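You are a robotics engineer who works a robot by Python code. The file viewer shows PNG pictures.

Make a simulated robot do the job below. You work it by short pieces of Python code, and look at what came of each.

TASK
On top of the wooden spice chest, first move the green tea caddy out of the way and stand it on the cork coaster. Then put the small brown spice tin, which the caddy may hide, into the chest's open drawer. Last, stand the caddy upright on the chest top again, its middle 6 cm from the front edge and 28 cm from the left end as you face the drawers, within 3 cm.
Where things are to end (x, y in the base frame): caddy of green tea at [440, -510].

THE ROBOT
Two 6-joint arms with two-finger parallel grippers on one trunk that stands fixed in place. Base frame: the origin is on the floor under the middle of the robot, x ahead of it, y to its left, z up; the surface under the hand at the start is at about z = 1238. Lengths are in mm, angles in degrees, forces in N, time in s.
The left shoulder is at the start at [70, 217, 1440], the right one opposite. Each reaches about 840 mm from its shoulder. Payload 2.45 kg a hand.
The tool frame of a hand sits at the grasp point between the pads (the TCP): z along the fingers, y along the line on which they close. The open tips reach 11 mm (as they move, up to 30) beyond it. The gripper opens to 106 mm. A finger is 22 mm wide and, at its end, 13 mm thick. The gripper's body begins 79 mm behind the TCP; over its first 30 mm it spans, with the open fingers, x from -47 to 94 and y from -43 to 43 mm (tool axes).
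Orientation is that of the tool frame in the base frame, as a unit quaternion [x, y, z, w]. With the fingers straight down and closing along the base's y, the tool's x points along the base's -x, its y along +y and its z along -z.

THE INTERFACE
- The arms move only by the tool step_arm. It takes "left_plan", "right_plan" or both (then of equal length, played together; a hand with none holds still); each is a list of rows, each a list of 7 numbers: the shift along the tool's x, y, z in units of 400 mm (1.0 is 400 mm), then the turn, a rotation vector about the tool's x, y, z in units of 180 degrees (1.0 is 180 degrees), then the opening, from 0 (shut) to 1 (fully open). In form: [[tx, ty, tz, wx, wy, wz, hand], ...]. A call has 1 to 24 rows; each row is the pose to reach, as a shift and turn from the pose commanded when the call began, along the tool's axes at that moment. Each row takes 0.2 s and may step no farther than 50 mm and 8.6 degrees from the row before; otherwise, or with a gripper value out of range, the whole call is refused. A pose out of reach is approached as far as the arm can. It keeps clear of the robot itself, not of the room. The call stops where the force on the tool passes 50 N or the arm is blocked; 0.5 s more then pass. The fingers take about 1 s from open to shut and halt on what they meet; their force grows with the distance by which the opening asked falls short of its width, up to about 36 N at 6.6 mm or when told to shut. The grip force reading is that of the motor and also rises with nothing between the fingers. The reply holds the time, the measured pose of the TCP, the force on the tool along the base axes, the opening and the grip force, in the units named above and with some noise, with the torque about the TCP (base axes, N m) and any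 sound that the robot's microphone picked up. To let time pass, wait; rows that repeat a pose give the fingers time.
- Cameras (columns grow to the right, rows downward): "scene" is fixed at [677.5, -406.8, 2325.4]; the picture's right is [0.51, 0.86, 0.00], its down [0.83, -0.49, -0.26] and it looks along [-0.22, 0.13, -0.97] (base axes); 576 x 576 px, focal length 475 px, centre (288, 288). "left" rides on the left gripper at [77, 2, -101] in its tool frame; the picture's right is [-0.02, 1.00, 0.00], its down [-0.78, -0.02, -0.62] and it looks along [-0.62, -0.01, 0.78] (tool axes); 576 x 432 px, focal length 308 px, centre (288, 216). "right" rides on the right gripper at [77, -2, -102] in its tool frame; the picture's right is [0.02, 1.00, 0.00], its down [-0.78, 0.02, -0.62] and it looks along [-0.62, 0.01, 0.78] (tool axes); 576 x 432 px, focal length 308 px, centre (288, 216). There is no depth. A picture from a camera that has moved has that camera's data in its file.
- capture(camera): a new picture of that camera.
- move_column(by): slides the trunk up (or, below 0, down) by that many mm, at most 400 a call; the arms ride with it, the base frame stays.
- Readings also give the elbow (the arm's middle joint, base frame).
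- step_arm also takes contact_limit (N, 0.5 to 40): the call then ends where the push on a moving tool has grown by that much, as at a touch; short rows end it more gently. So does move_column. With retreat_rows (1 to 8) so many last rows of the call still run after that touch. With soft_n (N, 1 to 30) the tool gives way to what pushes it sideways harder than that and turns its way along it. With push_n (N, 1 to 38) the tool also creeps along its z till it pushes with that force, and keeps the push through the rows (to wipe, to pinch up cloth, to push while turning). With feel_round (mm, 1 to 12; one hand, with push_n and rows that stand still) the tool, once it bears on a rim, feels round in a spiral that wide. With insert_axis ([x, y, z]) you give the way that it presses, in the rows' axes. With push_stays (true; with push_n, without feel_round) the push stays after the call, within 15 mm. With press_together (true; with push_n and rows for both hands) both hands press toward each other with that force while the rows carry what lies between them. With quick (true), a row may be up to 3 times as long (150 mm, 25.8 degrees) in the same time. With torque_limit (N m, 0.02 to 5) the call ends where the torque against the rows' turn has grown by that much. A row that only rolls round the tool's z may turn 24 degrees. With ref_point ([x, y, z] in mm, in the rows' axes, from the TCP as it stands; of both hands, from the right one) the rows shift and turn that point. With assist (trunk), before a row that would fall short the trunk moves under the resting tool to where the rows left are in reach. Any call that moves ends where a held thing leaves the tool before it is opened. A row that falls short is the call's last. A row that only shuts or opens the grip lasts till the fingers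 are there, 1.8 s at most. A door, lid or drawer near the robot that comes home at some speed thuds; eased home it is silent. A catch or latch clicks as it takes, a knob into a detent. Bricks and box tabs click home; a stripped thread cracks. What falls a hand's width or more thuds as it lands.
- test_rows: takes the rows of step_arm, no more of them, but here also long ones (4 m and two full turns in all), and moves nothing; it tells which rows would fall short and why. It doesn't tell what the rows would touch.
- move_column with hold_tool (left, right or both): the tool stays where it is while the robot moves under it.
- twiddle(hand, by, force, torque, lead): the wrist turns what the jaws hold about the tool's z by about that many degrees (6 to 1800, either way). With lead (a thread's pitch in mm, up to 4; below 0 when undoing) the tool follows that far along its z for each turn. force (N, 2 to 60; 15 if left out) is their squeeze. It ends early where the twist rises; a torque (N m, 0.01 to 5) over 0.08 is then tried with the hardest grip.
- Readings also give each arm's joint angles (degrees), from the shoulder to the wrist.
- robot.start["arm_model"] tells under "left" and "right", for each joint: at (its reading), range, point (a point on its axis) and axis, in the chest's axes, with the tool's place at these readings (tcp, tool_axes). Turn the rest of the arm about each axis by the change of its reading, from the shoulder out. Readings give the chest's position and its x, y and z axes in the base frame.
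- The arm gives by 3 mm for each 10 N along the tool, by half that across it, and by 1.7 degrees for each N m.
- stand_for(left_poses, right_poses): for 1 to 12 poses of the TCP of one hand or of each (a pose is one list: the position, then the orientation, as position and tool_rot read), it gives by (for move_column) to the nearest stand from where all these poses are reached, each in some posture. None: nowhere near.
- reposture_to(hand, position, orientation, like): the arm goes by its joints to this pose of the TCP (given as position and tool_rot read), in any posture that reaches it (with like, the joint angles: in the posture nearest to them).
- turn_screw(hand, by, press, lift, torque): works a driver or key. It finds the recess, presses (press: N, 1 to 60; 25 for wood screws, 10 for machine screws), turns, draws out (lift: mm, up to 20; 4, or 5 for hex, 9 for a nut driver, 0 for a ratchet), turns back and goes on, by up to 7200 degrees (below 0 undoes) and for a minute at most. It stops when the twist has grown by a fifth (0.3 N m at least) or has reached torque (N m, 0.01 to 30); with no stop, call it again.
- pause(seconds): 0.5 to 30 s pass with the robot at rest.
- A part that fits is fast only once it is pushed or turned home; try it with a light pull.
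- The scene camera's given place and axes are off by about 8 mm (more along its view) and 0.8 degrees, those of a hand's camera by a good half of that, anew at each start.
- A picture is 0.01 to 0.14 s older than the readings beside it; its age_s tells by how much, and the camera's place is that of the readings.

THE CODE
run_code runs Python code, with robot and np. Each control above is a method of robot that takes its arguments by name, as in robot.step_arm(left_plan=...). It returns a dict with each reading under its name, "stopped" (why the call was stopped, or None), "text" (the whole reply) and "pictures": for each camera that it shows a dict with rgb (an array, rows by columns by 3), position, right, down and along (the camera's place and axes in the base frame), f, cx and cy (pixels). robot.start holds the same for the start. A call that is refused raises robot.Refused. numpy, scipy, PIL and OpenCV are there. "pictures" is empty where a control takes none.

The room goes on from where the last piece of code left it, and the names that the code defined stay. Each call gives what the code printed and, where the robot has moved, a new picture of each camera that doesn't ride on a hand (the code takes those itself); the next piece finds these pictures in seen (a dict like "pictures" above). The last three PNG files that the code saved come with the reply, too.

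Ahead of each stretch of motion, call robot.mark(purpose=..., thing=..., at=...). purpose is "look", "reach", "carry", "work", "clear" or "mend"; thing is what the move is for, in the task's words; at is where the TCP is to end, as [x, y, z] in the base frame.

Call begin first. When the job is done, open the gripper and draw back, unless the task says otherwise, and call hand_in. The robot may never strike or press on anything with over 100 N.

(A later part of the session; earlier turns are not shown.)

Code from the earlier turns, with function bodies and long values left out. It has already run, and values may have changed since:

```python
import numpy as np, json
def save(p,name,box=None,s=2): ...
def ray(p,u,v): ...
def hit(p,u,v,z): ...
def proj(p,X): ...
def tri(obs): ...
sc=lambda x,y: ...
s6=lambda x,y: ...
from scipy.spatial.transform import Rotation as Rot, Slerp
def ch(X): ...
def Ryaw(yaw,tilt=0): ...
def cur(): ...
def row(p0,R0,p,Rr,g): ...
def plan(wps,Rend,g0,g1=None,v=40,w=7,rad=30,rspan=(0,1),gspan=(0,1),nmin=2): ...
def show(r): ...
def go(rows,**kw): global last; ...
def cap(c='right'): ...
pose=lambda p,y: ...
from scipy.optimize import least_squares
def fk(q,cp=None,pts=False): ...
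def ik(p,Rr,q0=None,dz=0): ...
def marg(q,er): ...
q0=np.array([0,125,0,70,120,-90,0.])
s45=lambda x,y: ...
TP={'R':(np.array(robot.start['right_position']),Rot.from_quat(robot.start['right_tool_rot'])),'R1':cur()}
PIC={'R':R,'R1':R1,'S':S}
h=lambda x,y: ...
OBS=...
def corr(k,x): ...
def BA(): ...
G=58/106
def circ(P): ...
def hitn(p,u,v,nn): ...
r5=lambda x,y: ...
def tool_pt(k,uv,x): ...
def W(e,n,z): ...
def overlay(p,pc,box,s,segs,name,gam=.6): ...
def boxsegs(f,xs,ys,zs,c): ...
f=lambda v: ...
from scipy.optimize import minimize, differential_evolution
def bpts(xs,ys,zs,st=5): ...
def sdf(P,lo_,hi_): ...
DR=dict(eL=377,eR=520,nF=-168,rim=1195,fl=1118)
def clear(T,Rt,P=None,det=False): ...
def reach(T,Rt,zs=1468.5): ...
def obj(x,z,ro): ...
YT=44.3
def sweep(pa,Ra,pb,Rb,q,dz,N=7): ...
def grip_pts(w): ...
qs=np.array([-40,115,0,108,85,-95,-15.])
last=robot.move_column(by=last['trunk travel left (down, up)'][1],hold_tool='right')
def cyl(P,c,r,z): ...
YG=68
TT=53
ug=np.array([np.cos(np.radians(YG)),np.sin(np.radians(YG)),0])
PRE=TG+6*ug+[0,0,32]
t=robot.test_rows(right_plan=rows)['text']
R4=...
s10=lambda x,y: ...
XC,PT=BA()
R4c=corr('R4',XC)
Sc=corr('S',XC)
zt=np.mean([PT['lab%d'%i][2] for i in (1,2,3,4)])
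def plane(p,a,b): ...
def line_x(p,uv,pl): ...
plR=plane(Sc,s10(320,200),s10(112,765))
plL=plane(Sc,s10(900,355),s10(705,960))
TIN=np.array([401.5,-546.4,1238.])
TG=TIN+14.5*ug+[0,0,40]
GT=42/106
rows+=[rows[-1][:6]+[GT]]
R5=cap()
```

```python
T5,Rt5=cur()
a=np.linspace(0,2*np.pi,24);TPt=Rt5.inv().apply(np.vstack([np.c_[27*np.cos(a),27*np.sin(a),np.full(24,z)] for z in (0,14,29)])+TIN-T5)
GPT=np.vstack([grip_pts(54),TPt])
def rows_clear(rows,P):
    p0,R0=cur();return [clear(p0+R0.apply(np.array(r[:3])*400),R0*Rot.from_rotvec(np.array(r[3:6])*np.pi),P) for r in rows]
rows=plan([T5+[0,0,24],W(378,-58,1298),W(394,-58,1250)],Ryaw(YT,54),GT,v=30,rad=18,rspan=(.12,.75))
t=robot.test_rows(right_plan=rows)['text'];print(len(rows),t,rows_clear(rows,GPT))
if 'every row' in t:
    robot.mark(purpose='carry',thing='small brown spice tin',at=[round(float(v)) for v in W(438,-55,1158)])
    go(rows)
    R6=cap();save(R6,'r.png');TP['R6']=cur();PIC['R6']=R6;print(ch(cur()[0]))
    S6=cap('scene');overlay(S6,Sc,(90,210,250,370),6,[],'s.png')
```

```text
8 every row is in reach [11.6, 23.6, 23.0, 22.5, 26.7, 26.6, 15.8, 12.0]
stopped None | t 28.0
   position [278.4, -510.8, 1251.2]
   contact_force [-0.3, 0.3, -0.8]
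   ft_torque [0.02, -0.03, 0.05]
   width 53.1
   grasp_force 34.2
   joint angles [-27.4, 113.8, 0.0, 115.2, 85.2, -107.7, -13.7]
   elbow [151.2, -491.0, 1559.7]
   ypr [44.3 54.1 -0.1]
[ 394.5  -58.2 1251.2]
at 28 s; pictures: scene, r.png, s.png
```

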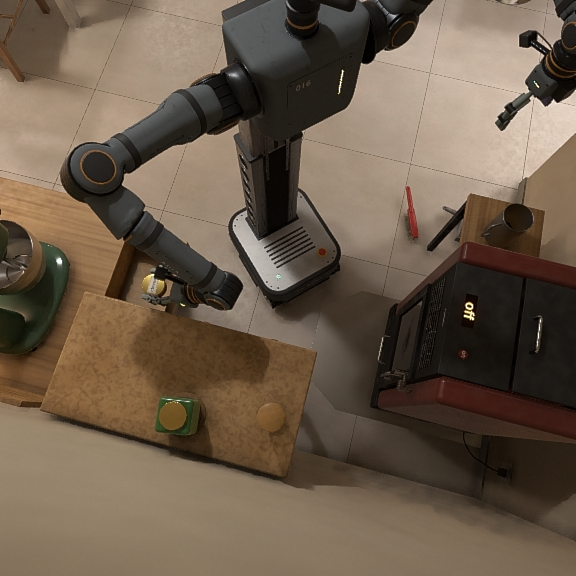

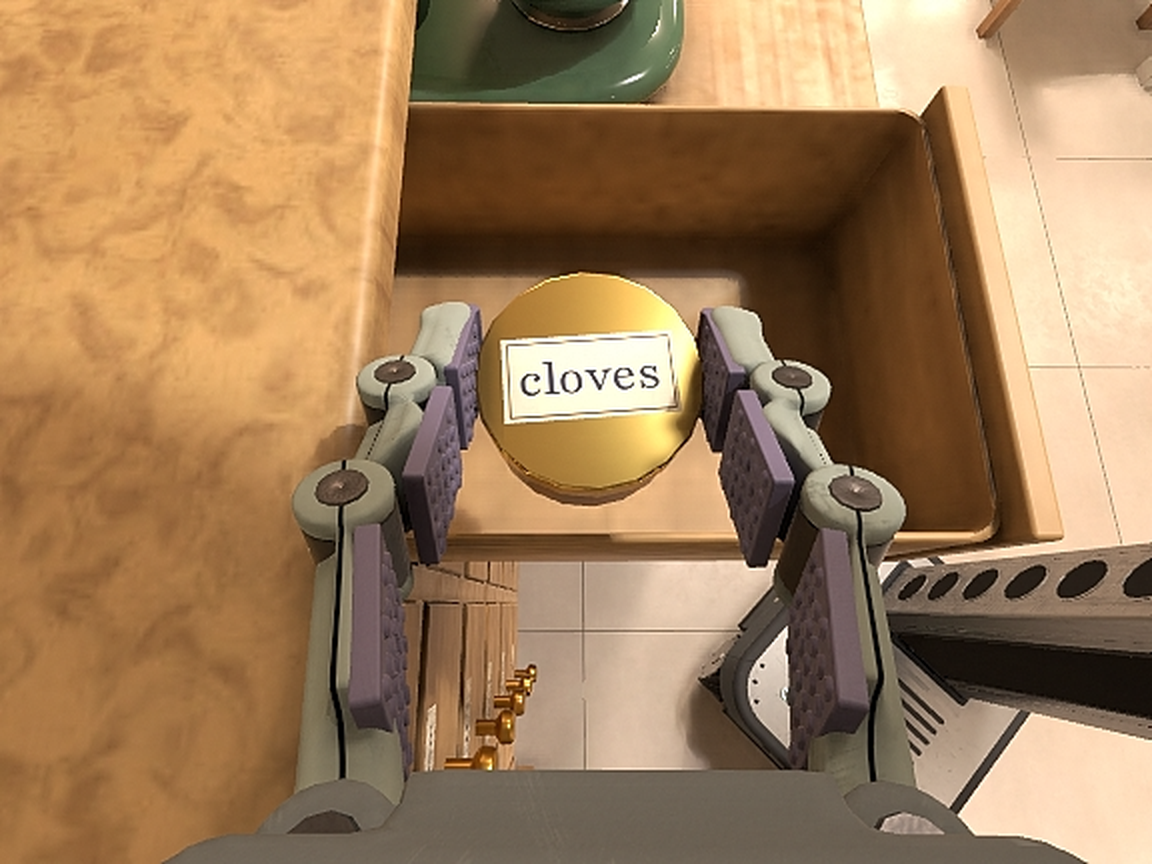

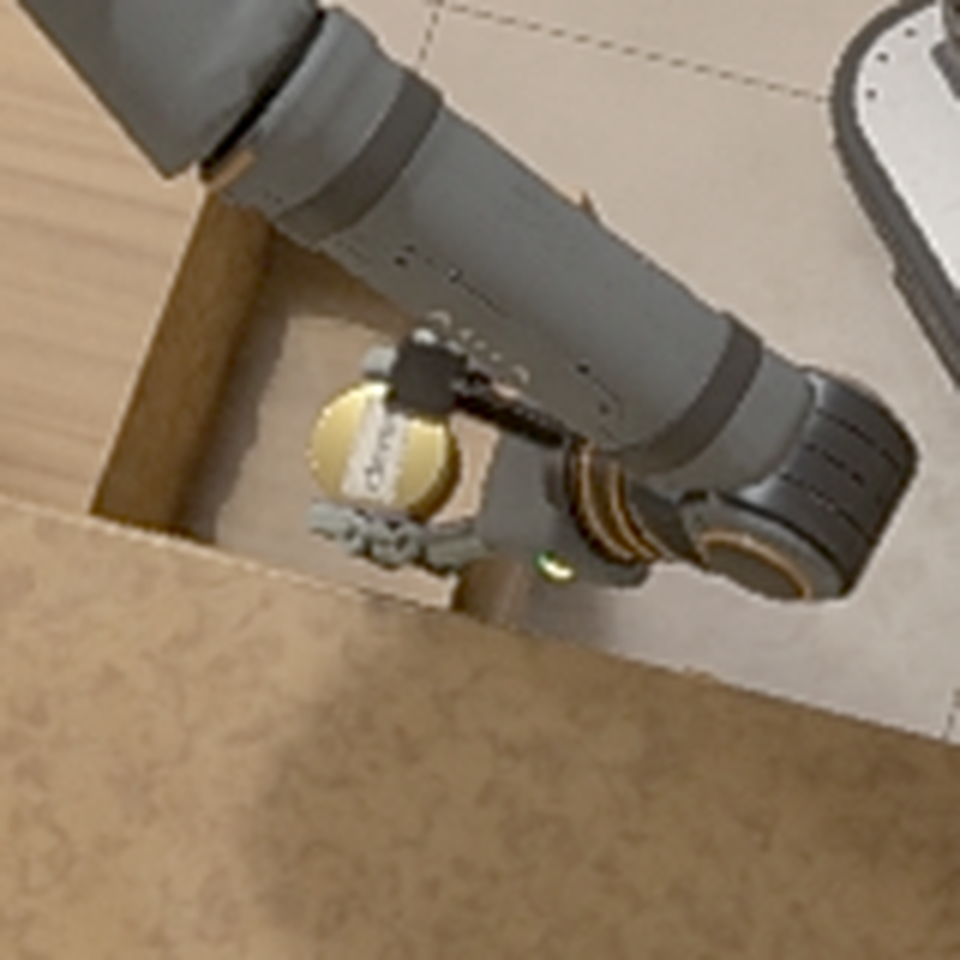

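```python
CS={k:corr(k,XC) for k in PIC}
def fitline(obs,x0):
    def res(x):
        r=[]
        for k,uv in obs:
            A=proj(CS[k],W(x[0],0,x[1]));B=proj(CS[k],W(x[0]+x[2],-160,x[1]));d=(B-A)/np.linalg.norm(B-A);v=np.array(uv)-A;r.append(d[0]*v[1]-d[1]*v[0])
        return r+[x[2]/3]
    s=least_squares(res,x0+[0]);return s.x,s.fun
print('R rim',fitline([('R4',h(878,122)),('R4',h(1150,219)),('R5',h(928,92)),('R5',h(1150,175)),('R6',h(410,104)),('R6',h(895,109)),('S',s10(320,205)),('S',s10(115,765))],[530,1190]))
print('L rim',fitline([('R4',h(945,481)),('R4',h(1150,561)),('R5',h(822,423)),('R5',h(1150,553)),('R6',h(450,536)),('R6',h(735,536)),('R6',h(960,536)),('S',s10(900,355)),('S',s10(705,960))],[377,1190]))
print('L bottom',fitline([('R4',h(1060,588)),('R5',h(900,531)),('R5',h(1083,603)),('R6',h(450,561)),('R6',h(740,560)),('S',s10(968,430)),('S',s10(810,975))],[377,1110]))
print('R floor',fitline([('R4',h(836,237)),('R4',h(1060,315)),('R5',h(882,228)),('R5',h(1100,305)),('R6',h(400,234)),('R6',h(800,240)),('S',s10(420,285)),('S',s10(240,825))],[530,1110]))
for a,b in [((944,87),(322,155)),((968,88),(328,140)),((1063,539),(922,266))]:
    X,er=tri([(CS['R6'],*h(*a)),(Sc,*s10(*b))]);print(ch(X),er)
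X,er=tri([(CS['R6'],*h(828,240)),(CS['R4'],*h(1082,322)),(CS['R5'],*h(1122,315))]);print('floor corner',ch(X),er)
X,er=tri([(CS['R6'],*h(742,273)),(CS['R4'],*h(1004,325)),(CS['R5'],*h(1052,322)),(Sc,80+262/4.5,220+192/4.5)]);print('shadow corner',ch(X),er)
print('top edge',[ch(hit(CS['R6'],*h(*xy),1225)) for xy in [(416,0),(390,330)]])
print('knobs',[ch(hitn(CS['R6'],*h(*xy),-12)) for xy in [(485,762),(503,727),(515,702)]])
overlay(R6,R4c,(180,30,560,330),3,[],'r.png',.7)
overlay(R5,R4c,(376,30,576,330),4,[],'r2.png',.7)
```

```text
R rim (array([ 536.4, 1183.2,   -0.1]), array([ 1.2,  1. ,  0.1,  1.2, -1.9, -2. ,  1.2,  1.3, -0. ]))
L rim (array([ 376. , 1189.4,    2.1]), array([ 1.1,  0.5,  0.4, -1.7, -0.3, -0. ,  0.2,  0.3, -0. ,  0.7]))
L bottom (array([ 373.1, 1111.8,    3.2]), array([-0.4,  1. , -0.7, -0.4,  0.4, -0.2,  0.4,  1.1]))
R floor (array([ 535.5, 1098.1,    1.2]), array([ 2.5,  0.2,  0.8, -1.9, -2. ,  0.3,  0.1,  0.9,  0.4]))
[ 528.9 -180.7 1202.5] [np.float64(0.6298202386753832), np.float64(0.6298202386754241)]
[ 526.1 -185.  1206.1] [np.float64(0.9468172408593766), np.float64(0.9468172408593974)]
[ 376.  -191.2 1201.7] [np.float64(0.4146725614372139), np.float64(0.41467256143713865)]
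floor corner [ 559.3 -194.5 1068.9] [np.float64(3.841119586221555), np.float64(1.9006109960518578), np.float64(4.871142631001285)]
shadow corner [ 512.4 -132.8 1106. ] [np.float64(2.444361894066349), np.float64(0.8896659071532175), np.float64(0.1605733763968618), np.float64(2.4215778065374742)]
top edge [array([ 538.2,   -4.2, 1225. ]), array([ 426.6,   -6.2, 1225. ])]
knobs [array([ 280.2,  -12. , 1036.7]), array([281.8, -12. , 958.3]), array([284.5, -12. , 880.5])]
at 28 s; pictures: r.png, r2.png
```

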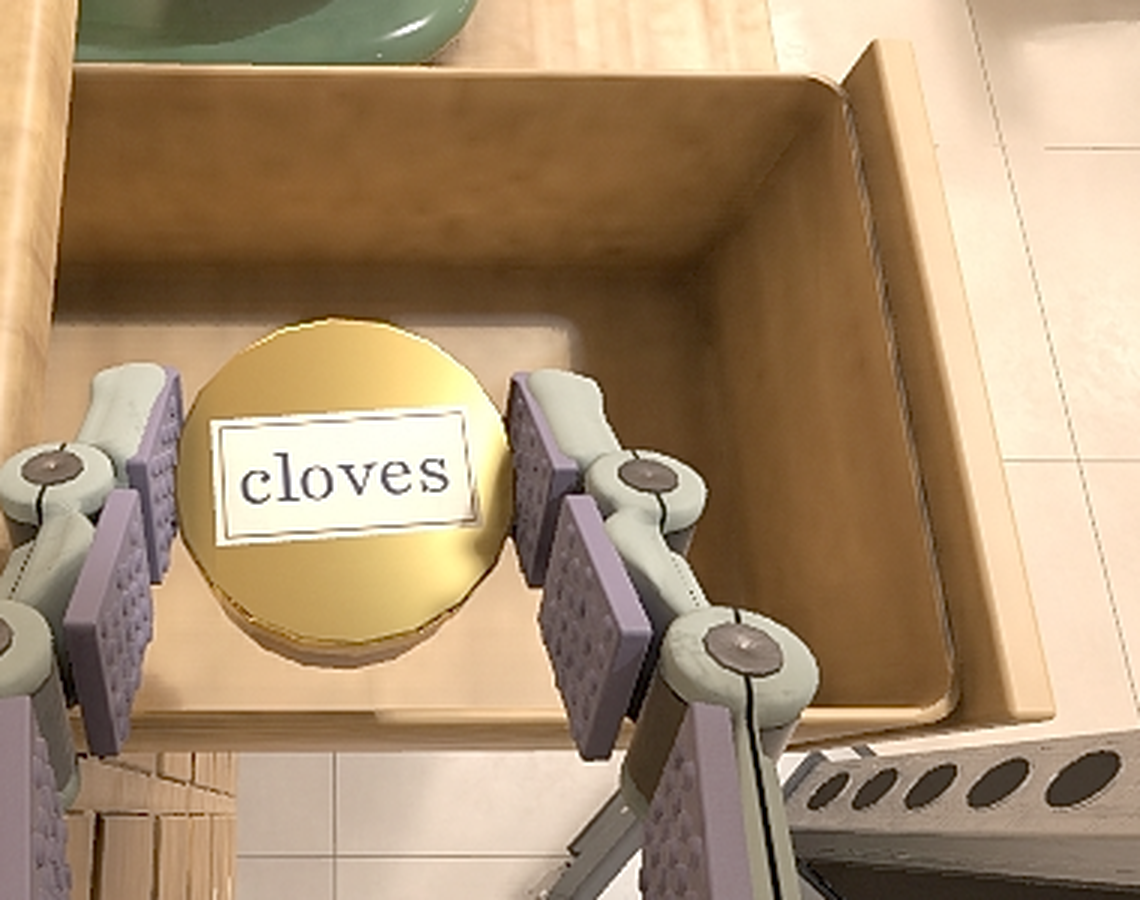

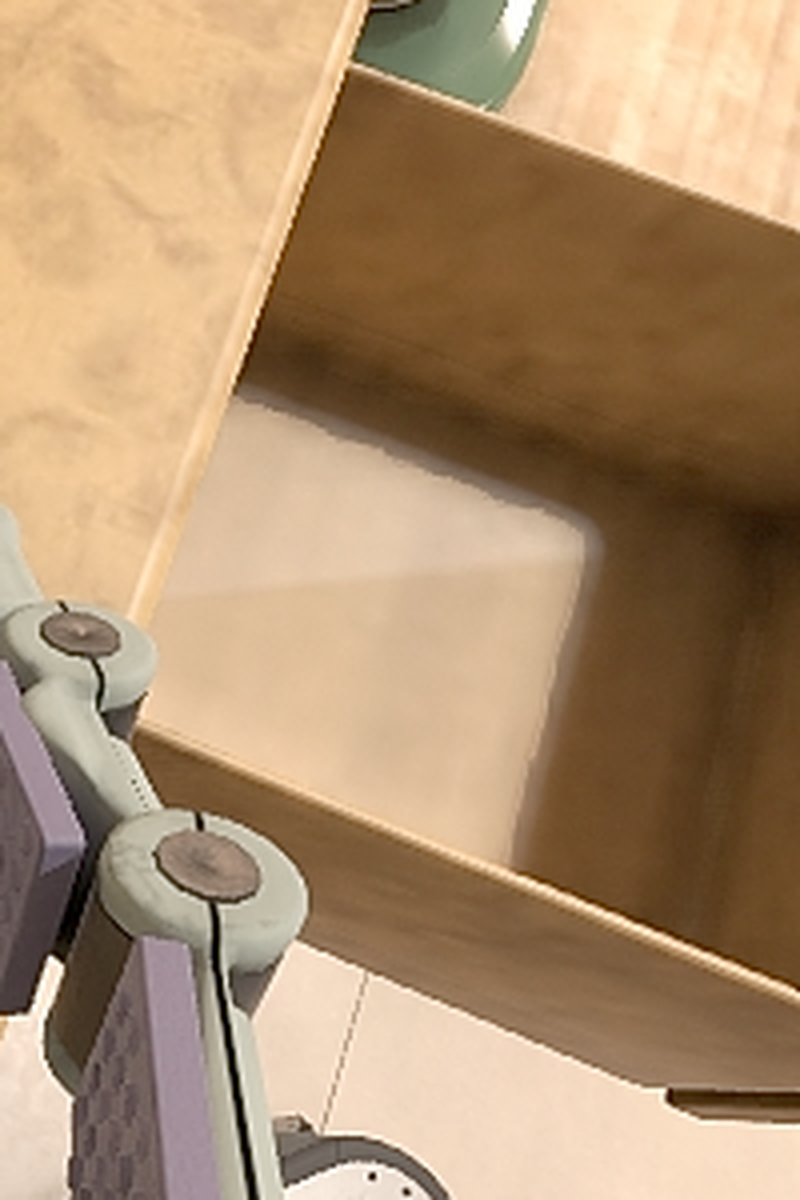

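```python
DR.update(eL=379,eR=527,nF=-172,rim=1191,fl=1112)
rows=plan([W(406,-57.5,1220),W(428,-57,1184)],Ryaw(YT,53.5),GT,v=20,rad=15)
t=robot.test_rows(right_plan=rows)['text'];print(len(rows),t,rows_clear(rows,GPT))
if 'every row' in t:
    go(rows)
    R7=cap();save(R7,'r.png');TP['R7']=cur();PIC['R7']=R7;print(ch(cur()[0]),reach(*cur()),last['chest position'])
```

```text
6 every row is in reach [12.0, 10.8, 11.5, 11.2, 11.1, 11.0]
stopped None | t 29.7
   position [255.1, -534.8, 1183.5]
   contact_force [-0.2, -0.1, 0.0]
   ft_torque [0.04, -0.01, -0.01]
   width 53.1
   grasp_force 34.8
   joint angles [-35.5, 105.5, 0.0, 112.2, 74.8, -103.6, -13.1]
   elbow [141.2, -502.6, 1514.5]
   ypr [43.9 53.6 -0.5]
[ 427.9  -57.3 1183.5] 8.973140417294474 [2.8, -0.6, 1465.6]
at 30 s; pictures: scene, r.png
```

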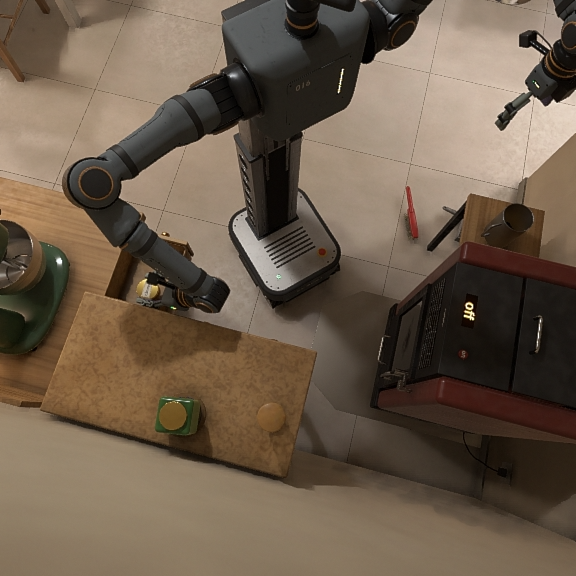

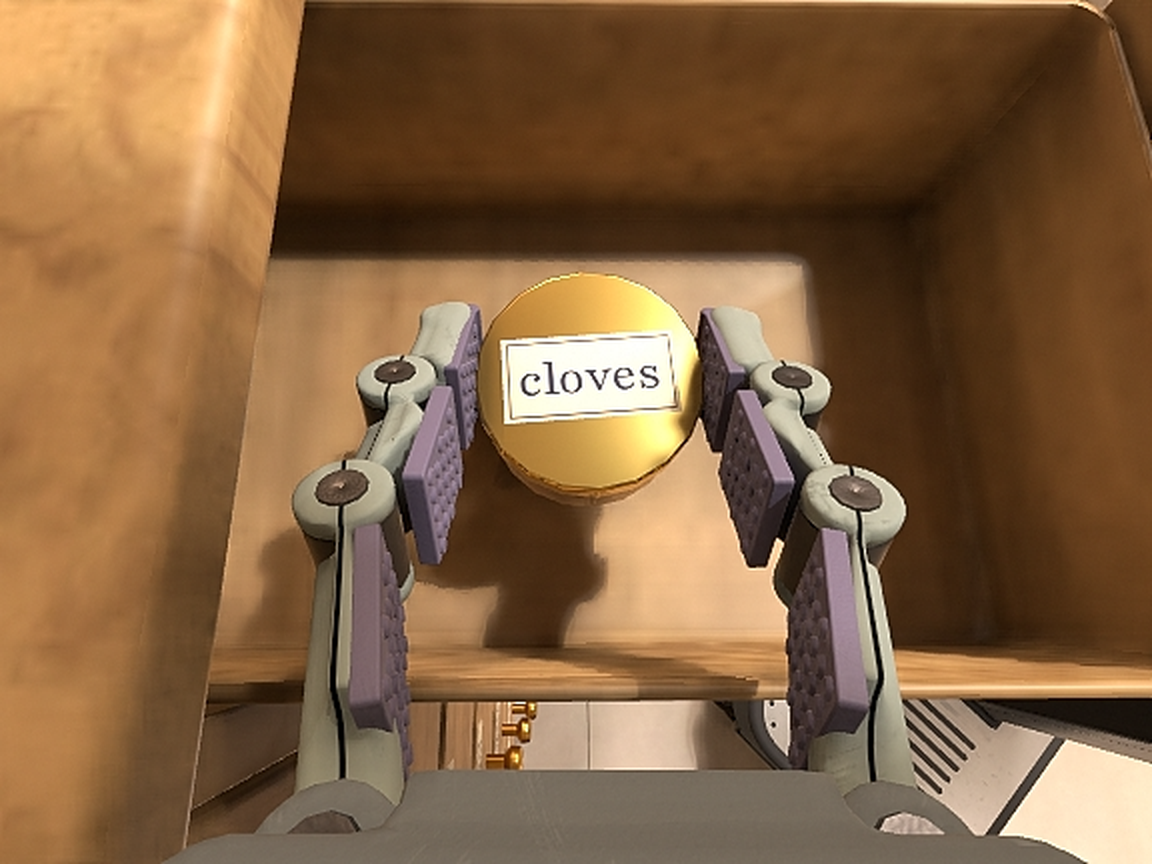

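```python
CS['R7']=corr('R7',XC)
print('L rim',fitline([('R4',h(945,481)),('R5',h(822,423)),('R6',h(450,536)),('R6',h(735,536)),('R7',h(450,691)),('R7',h(750,690)),('S',s10(900,355)),('S',s10(705,960))],[377,1190]))
for z in (1186,1191,1196): print([ch(hit(CS['R7'],*h(600,v),z)) for v in (682,700)])
print('R rim',fitline([('R6',h(410,104)),('R6',h(895,109)),('R7',h(310,5)),('R7',h(1070,4)),('S',s10(320,205)),('S',s10(115,765))],[530,1190]))
for z in (1105,1112,1120): print([ch(hit(CS['R7'],*h(600,v),z)) for v in (203,646)])
def obj(x,z):
    T=W(x[0],x[1],z);Rt=Ryaw(YT,x[2]);return -min(clear(T,Rt,GP60),reach(T,Rt,1466.5)+1)
GP60=grip_pts(60)
for z in (1150,1154,1158,1162):
    s=differential_evolution(obj,[(425,460),(-70,-55),(45,60)],args=(z,),popsize=10,maxiter=30,seed=1,polish=False);print(z,s.x,-s.fun,ik(W(s.x[0],s.x[1],z),Ryaw(YT,s.x[2]),qs))
```

```text
L rim (array([ 376.6, 1186.9,    1.6]), array([ 0.3, -0.3,  0.2, -0. ,  0.2, -0.3,  0. , -0.1,  0.5]))
[array([ 378.5,  -59. , 1186. ]), array([ 375.4,  -59. , 1186. ])]
[array([ 379.2,  -58.8, 1191. ]), array([ 376.2,  -58.8, 1191. ])]
[array([ 379.8,  -58.6, 1196. ]), array([ 377. ,  -58.6, 1196. ])]
R rim (array([ 526.4, 1195.6,    0.7]), array([-0.1,  0.8,  0.2, -0.5, -0.2, -0.4,  0.2]))
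[array([ 537.7,  -61.8, 1105. ]), array([ 378.5,  -61.7, 1105. ])]
[array([ 532.7,  -61.6, 1112. ]), array([ 379.1,  -61.5, 1112. ])]
[array([ 527.1,  -61.3, 1120. ]), array([ 379.7,  -61.2, 1120. ])]
1150 [445.4 -63.1  50.7] -0.8 (array([ -31.8,   90. ,    0. ,  111.2,   61.3, -109.1,  -18.2]), np.float64(1.112623760454921))
1154 [444.2 -60.8  51.3] 0.7 (array([ -32.9,   93. ,    0. ,  111.1,   63.8, -107.5,  -17.2]), np.float64(1.2926472139568341e-13))
1158 [444.8 -55.   51.9] 2.6 (array([ -35.7,   98.5,    0. ,  110.1,   68.1, -103.7,  -16.1]), np.float64(1.7251915585630974e-13))
1162 [445.  -55.3  53.2] 4.5 (array([ -37.7,  102.1,    0. ,  110. ,   70.8, -102.1,  -14.7]), np.float64(1.4880214167341067e-11))
at 30 s; pictures: none, as the robot has not moved
```

```python
rows=plan([W(442.5,-57,1162),W(445,-57,1152)],Ryaw(YT,52),GT,v=4,rad=4)
t=robot.test_rows(right_plan=rows)['text'];print(len(rows),t,rows_clear(rows,GPT))
if 'every row' in t:
    go(rows,contact_limit=3)
    R8=cap();save(R8,'r.png');TP['R8']=cur();PIC['R8']=R8;print(ch(cur()[0]),reach(*cur()))
```

```text
11 every row is in reach [10.3, 9.5, 8.4, 7.3, 6.2, 5.3, 4.2, 2.5, 0.5, -0.0, -1.4]
stopped stopped in row 11 (right hand): the force on the tool changed by as much as was asked; the commanded pose now lies on the row's line, as far along as the tool got | t 32.5
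   position [245.1, -549.0, 1155.6]
   contact_force [3.4, 1.9, -1.0]
   ft_torque [-0.07, 0.09, 0.01]
   width 53.1
   grasp_force 34.3
   joint angles [-35.9, 98.5, 0.0, 110.4, 68.1, -103.7, -15.8]
   elbow [121.2, -511.6, 1482.6]
   ypr [44.5 52.2  0.3]
[ 445.   -54.1 1155.6] 5.17406131796173
at 32 s; pictures: scene, r.png
```

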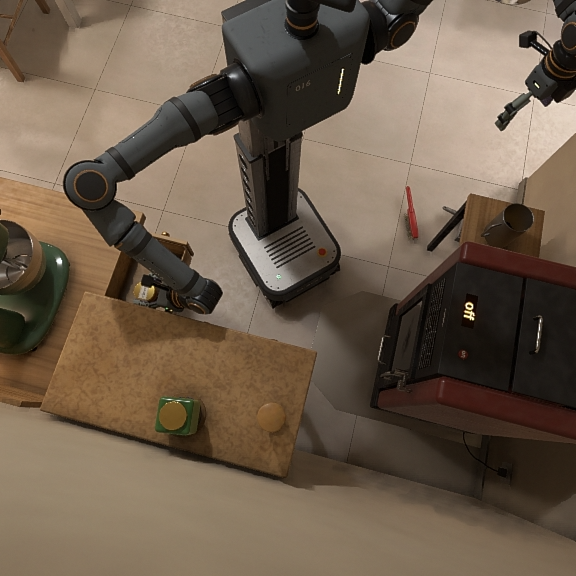

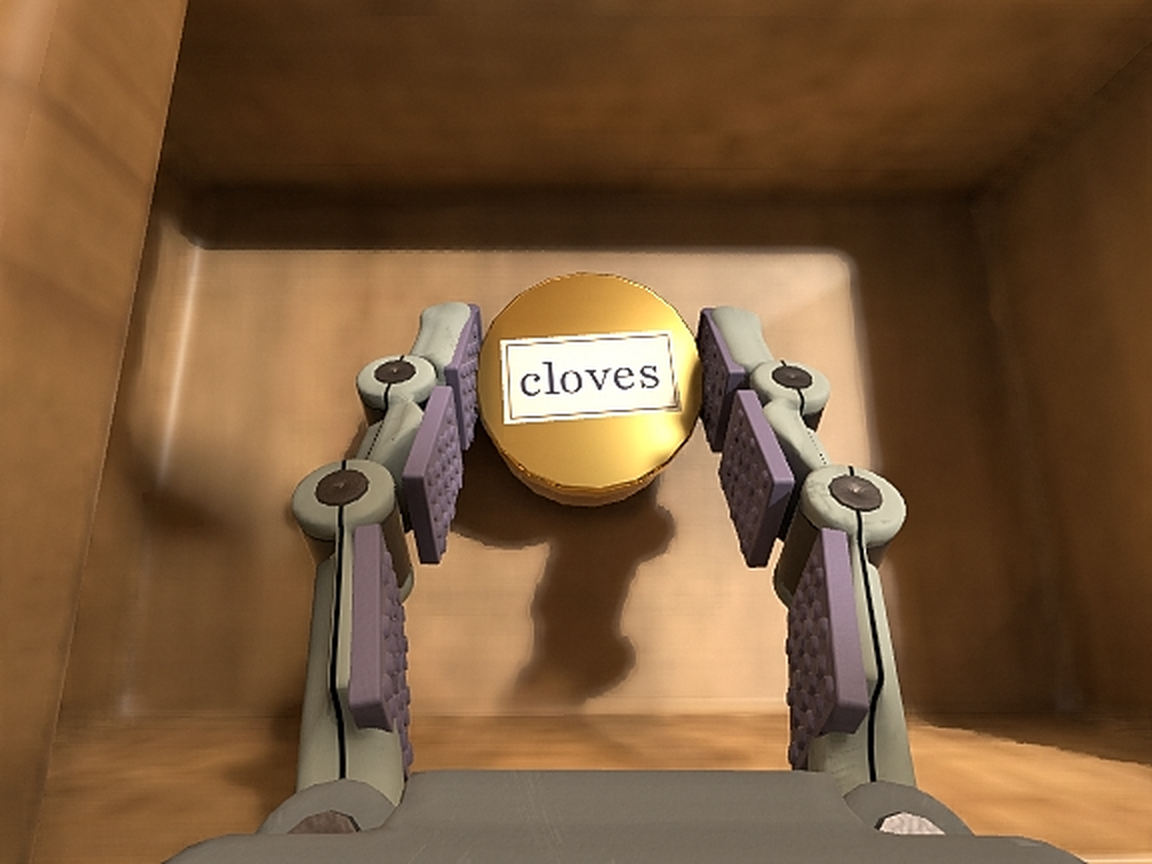

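```python
robot.mark(purpose='clear',thing='small brown spice tin',at=[round(float(v)) for v in W(365,-56,1305)])
go([[0,0,0,0,0,0,64/106]])
R9=cap();save(R9,'r0.png')
rows=plan([W(442,-57,1168),W(428,-59,1192),W(404,-61,1228),W(365,-58,1305)],Ryaw(YT,53.5),64/106,v=25,rad=12,rspan=(0,.2))
t=robot.test_rows(right_plan=rows)['text'];print(len(rows),t,rows_clear(rows,grip_pts(64)))
if 'every row' in t:
    go(rows)
    R10=cap();save(R10,'r.png')
```

```text
stopped None | t 34.0
   position [244.2, -547.0, 1156.5]
   contact_force [0.3, -0.8, -0.3]
   ft_torque [-0.03, -0.02, 0.03]
   width 64.0
   grasp_force 0.1
   joint angles [-35.6, 97.6, 0.0, 110.4, 67.6, -104.0, -16.0]
   elbow [116.0, -511.5, 1481.4]
   ypr [44.6 51.9  0.4]
9 every row is in reach [6.4, 7.1, 8.5, 9.5, 9.5, 13.0, 22.0, 35.9, 43.5]
stopped None | t 36.5
   position [299.5, -490.1, 1304.8]
   contact_force [0.2, -0.5, -0.9]
   ft_torque [-0.01, -0.01, 0.01]
   width 64.0
   grasp_force 0.1
   joint angles [-23.7, 126.7, 0.0, 114.9, 97.9, -104.6, -15.9]
   elbow [171.2, -455.4, 1618.6]
   ypr [44.2 53.4 -0.1]
at 36 s; pictures: scene, r0.png, r.png
```

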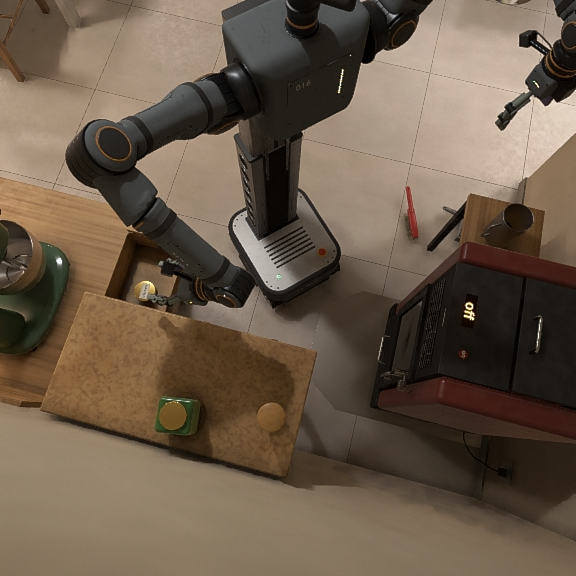

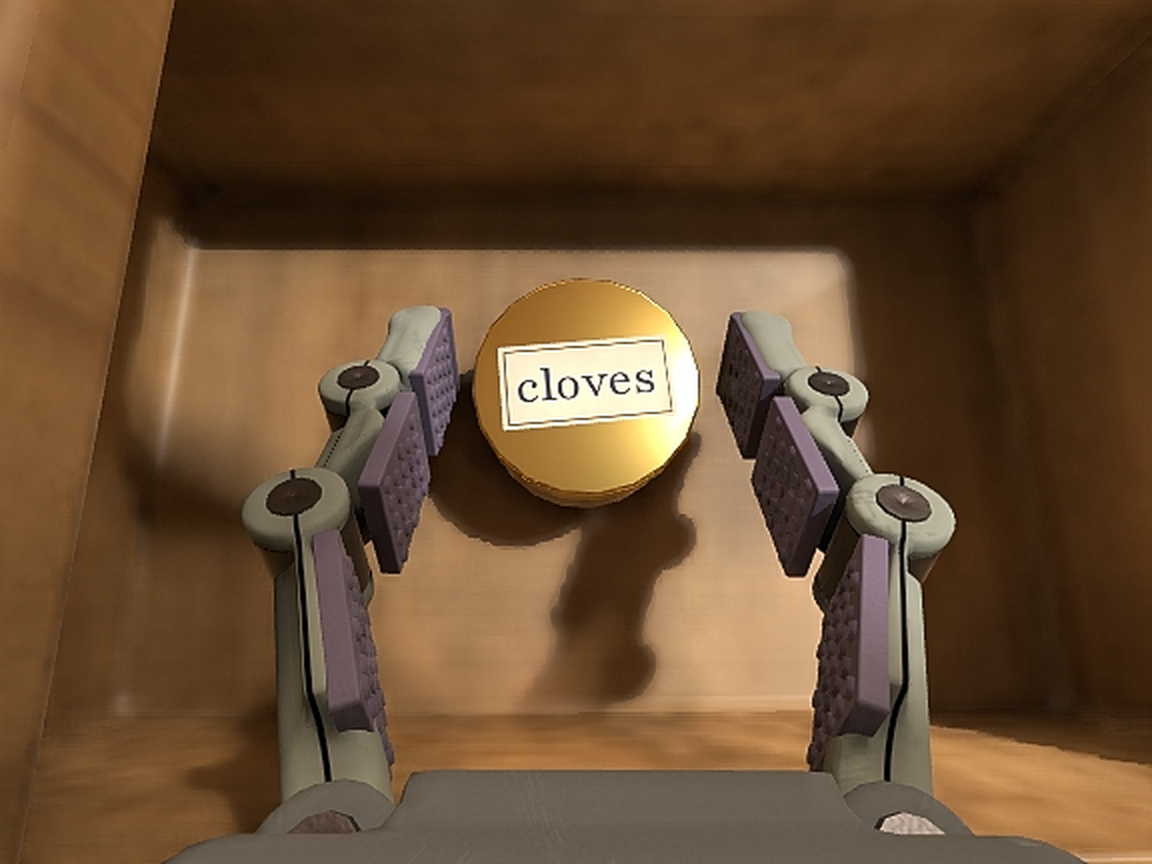

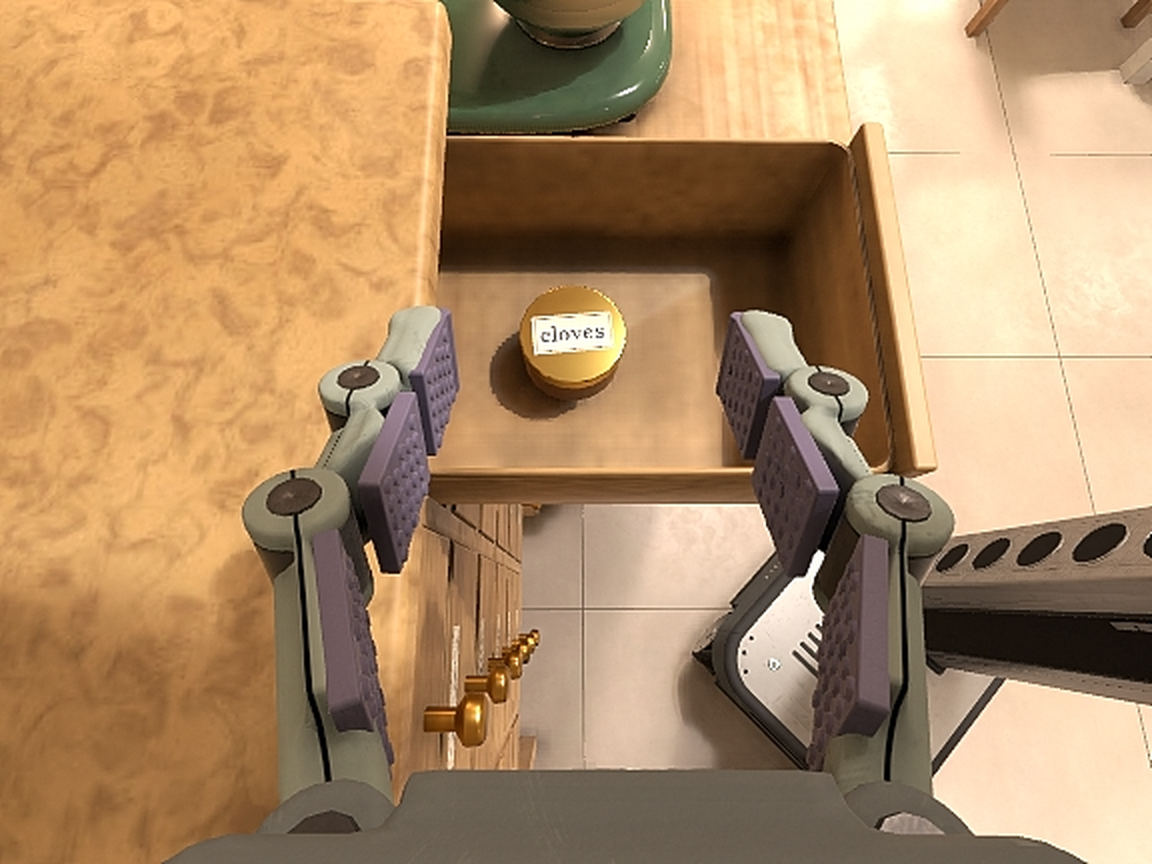

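```python
RC=Ryaw(-37.6,-7)
print([round(marg(*ik(np.array(p,float),RC,q0)),1) for p in [(555,-586,1368),(566,-594.5,1310),(441,-512,1335),(441,-512,1300),(441,-512,1390)]])
rows=plan([(450,-535,1382),(555,-586,1368)],RC,64/106,1,w=8,rad=60,gspan=(0,.6),rspan=(0,.95))
t=robot.test_rows(right_plan=rows)['text'];print(len(rows),t)
p0,R0=cur();GO=grip_pts(106);cl=[]
for r in rows:
    T=p0+R0.apply(np.array(r[:3])*400);Rt=R0*Rot.from_rotvec(np.array(r[3:6])*np.pi);X=T+Rt.apply(GO[GO[:,2]<16]);cl.append((round(cyl(X,(567,-595),40,1347)),round(cyl(X,(672,-431),30,1360))))
print(cl)
if 'every row' in t and min(min(c) for c in cl)>6:
    robot.mark(purpose='reach',thing='green tea caddy',at=[566,-594,1310])
    go(rows)
    R11=cap();save(R11,'r.png');TP['R11']=cur();PIC['R11']=R11
```

```text
[np.float64(7.5), np.float64(7.6), np.float64(13.5), np.float64(1.6), np.float64(24.8)]
15 every row is in reach
[(151, 180), (137, 174), (123, 171), (115, 171), (107, 172), (102, 173), (98, 169), (89, 165), (77, 162), (64, 143), (51, 124), (34, 108), (19, 98), (15, 94), (15, 92)]
stopped None | t 40.9
   position [554.8, -585.2, 1369.0]
   contact_force [0.6, -0.2, -0.4]
   ft_torque [0.03, 0.0, -0.01]
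   width 105.7
   grasp_force 0.1
   joint angles [-44.0, 139.1, 0.0, 47.6, 150.0, -74.6, 11.3]
   elbow [248.2, -413.3, 1610.5]
   ypr [-37.4  -7.   -0.2]
at 41 s; pictures: scene, r.png
```

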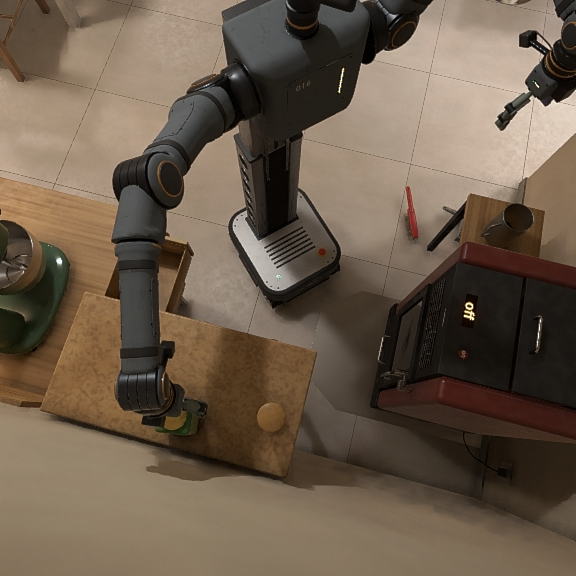

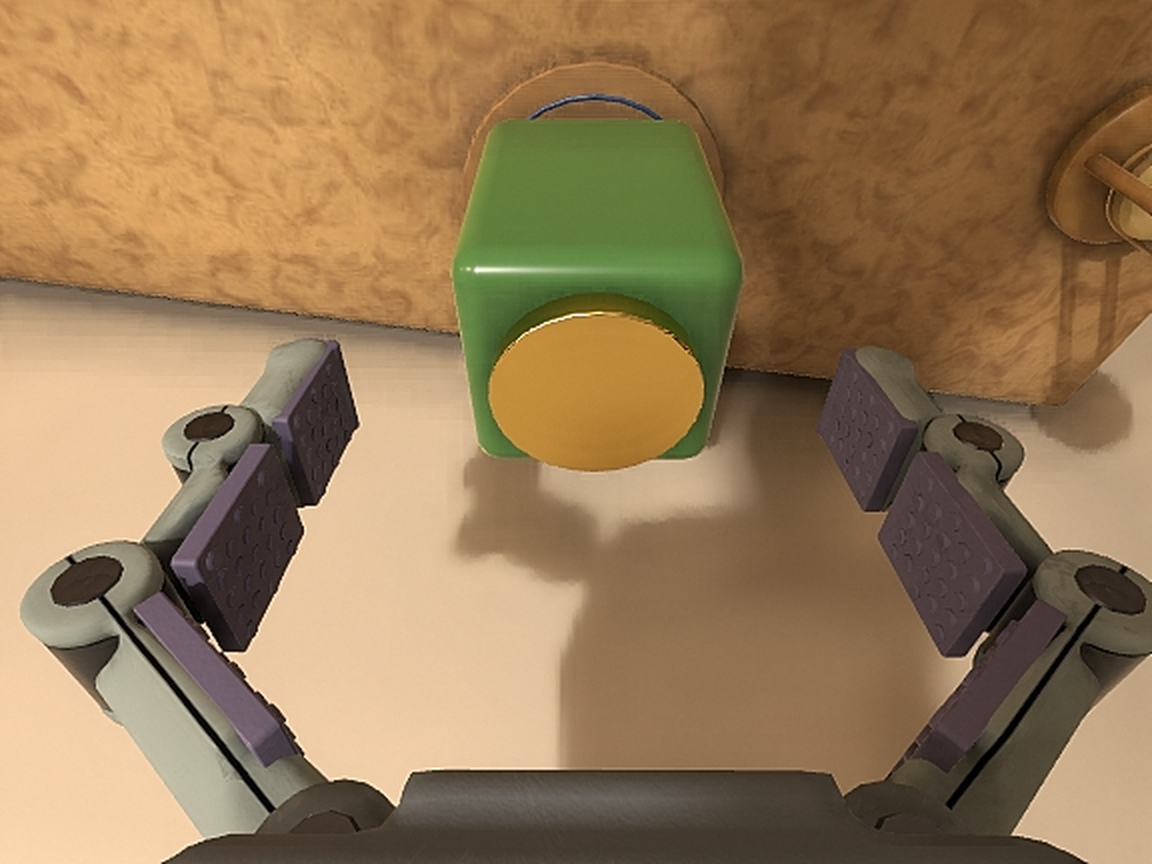

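```python
lid=hit(corr('R11',XC),*h(596,395),1345.5);print(lid)
RC=Ryaw(-37.6,-6)
rows=plan([(564,-592.5,1340),(565.5,-593.3,1315)],RC,1,.85,v=25,rad=12,gspan=(.6,1))
rows+=[rows[-1][:6]+[G]]
t=robot.test_rows(right_plan=rows)['text'];print(len(rows),t)
if 'every row' in t:
    go(rows)
    R12=cap();save(R12,'r.png');TP['R12']=cur();PIC['R12']=R12
```

```text
[ 565.9 -592.5 1345.5]
5 every row is in reach
stopped None | t 43.0
   position [566.5, -592.8, 1314.8]
   contact_force [-0.3, -0.2, 0.5]
   ft_torque [-0.04, -0.02, 0.01]
   width 70.3
   grasp_force 36.3
   joint angles [-54.2, 139.4, 0.0, 42.1, 156.2, -71.5, 8.4]
   elbow [273.1, -410.1, 1574.6]
   ypr [-38.   -6.1   0. ]
at 43 s; pictures: scene, r.png
```

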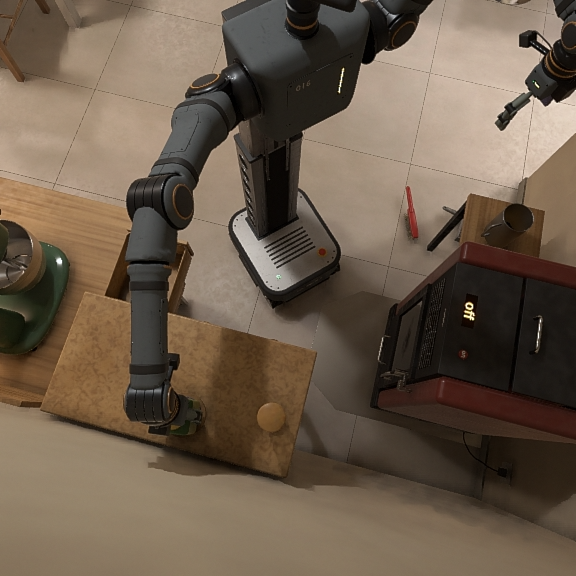

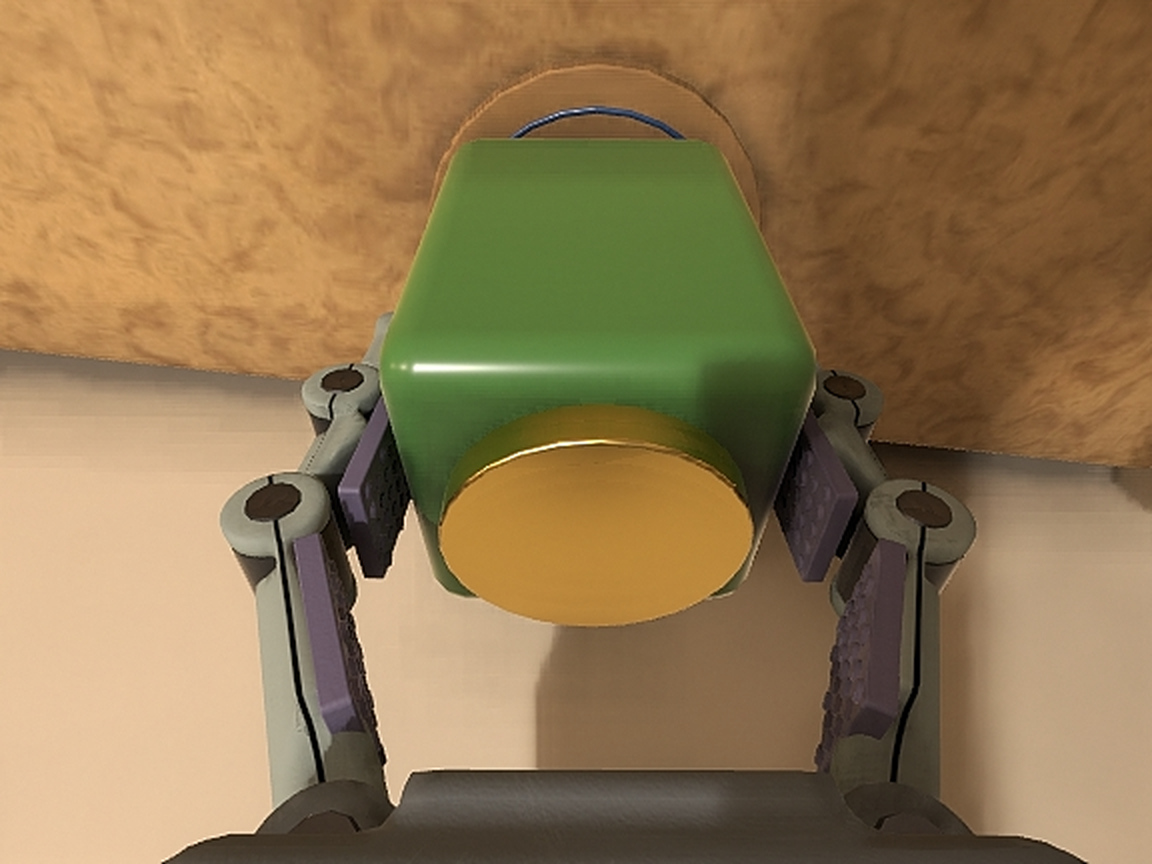

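```python
T,_=cur();RF=Ryaw(-36,-6.1)
rows=plan([T+[0,0,25],(440.5,-511.5,1340),(440.5,-511.5,1316)],RF,G,v=30,rad=18)
t=robot.test_rows(right_plan=rows)['text'];print(len(rows),t)
if 'every row' in t:
    robot.mark(purpose='carry',thing='green tea caddy',at=[440,-511,1308])
    go(rows)
    if not last['stopped']:
        go(plan([(440.5,-511.5,1302)],RF,G,v=3),contact_limit=4)
    R13=cap();save(R13,'r.png')
```

```text
8 every row is in reach
stopped None | t 45.3
   position [440.9, -511.7, 1316.3]
   contact_force [0.7, -0.3, -1.7]
   ft_torque [0.01, 0.01, 0.0]
   width 70.3
   grasp_force 35.6
   joint angles [5.6, 96.6, 0.0, 97.7, 93.2, -90.2, 43.3]
   elbow [96.5, -514.9, 1505.5]
   ypr [-35.7  -5.9   0.1]
stopped stopped in row 6 (right hand): the force on the tool changed by as much as was asked; the commanded pose now lies on the row's line, as far along as the tool got | t 47.0
   position [440.7, -511.6, 1308.0]
   contact_force [-1.0, -0.5, -2.4]
   ft_torque [0.01, 0.02, 0.0]
   width 70.3
   grasp_force 36.2
   joint angles [9.3, 90.2, 0.0, 98.1, 87.2, -94.5, 43.8]
   elbow [97.9, -514.7, 1474.1]
   ypr [-36.   -6.2   0.1]
at 47 s; pictures: scene, r.png
```

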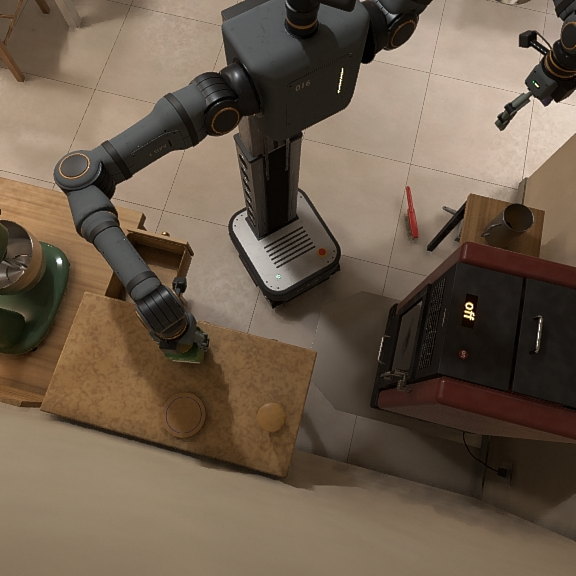

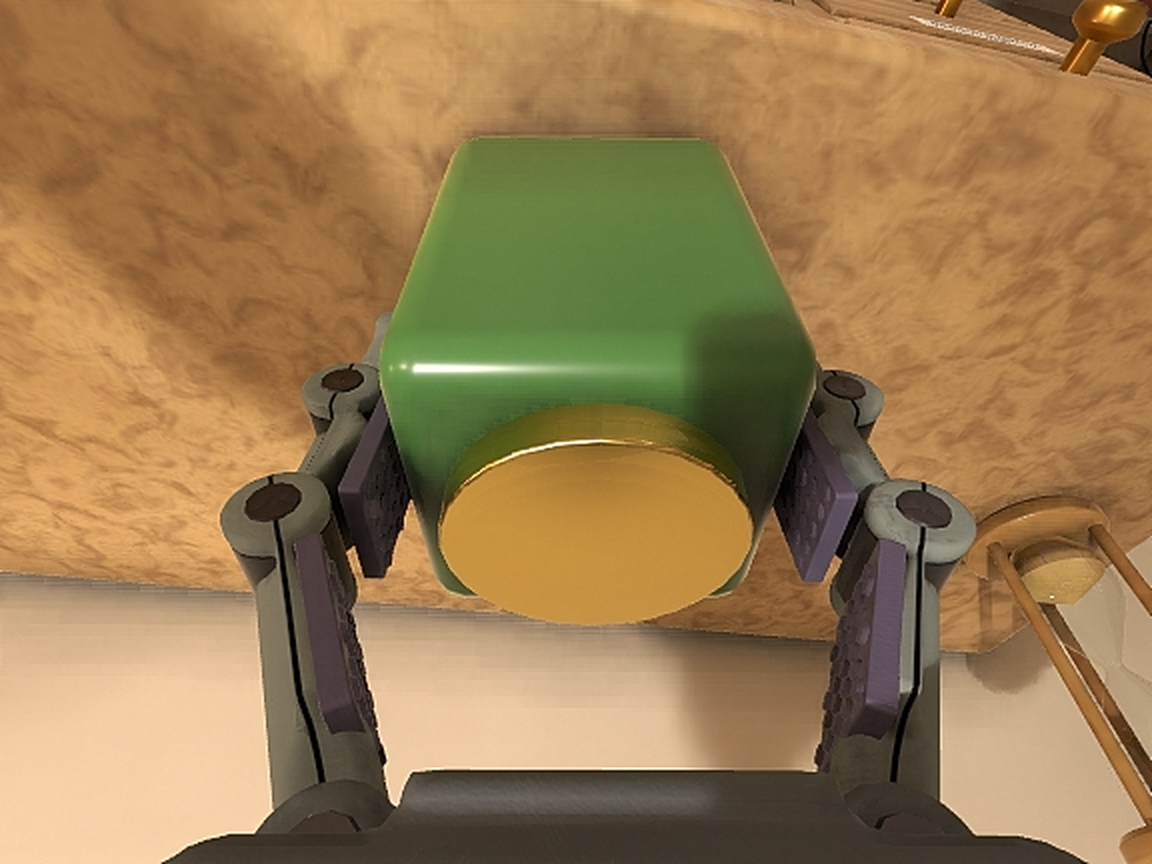

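```python
T,Rn=cur()
rows=[[0,0,0,0,0,0,1.0]]+plan([T+[0,0,75],(420,-470,1440)],Rn,1,v=30,rad=20)
t=robot.test_rows(right_plan=rows)['text'];print(len(rows),t)
if 'every row' in t:
    robot.mark(purpose='clear',thing='green tea caddy',at=[420,-470,1440])
    go(rows)
    R14=cap();save(R14,'r.png');TP['R14']=cur();PIC['R14']=R14
    S14=cap('scene');save(S14,'s.png',(30,210,330,490),3.5)
```

```text
8 every row is in reach
stopped None | t 49.6
   position [418.8, -469.3, 1440.4]
   contact_force [-1.2, -0.4, 0.3]
   ft_torque [0.02, 0.0, 0.0]
   width 105.9
   grasp_force 0.0
   joint angles [9.2, 119.6, 0.0, 99.4, 116.1, -90.0, 44.1]
   elbow [75.8, -476.2, 1614.0]
   ypr [-36.2  -6.2  -0.1]
at 50 s; pictures: scene, r.png, s.png
```

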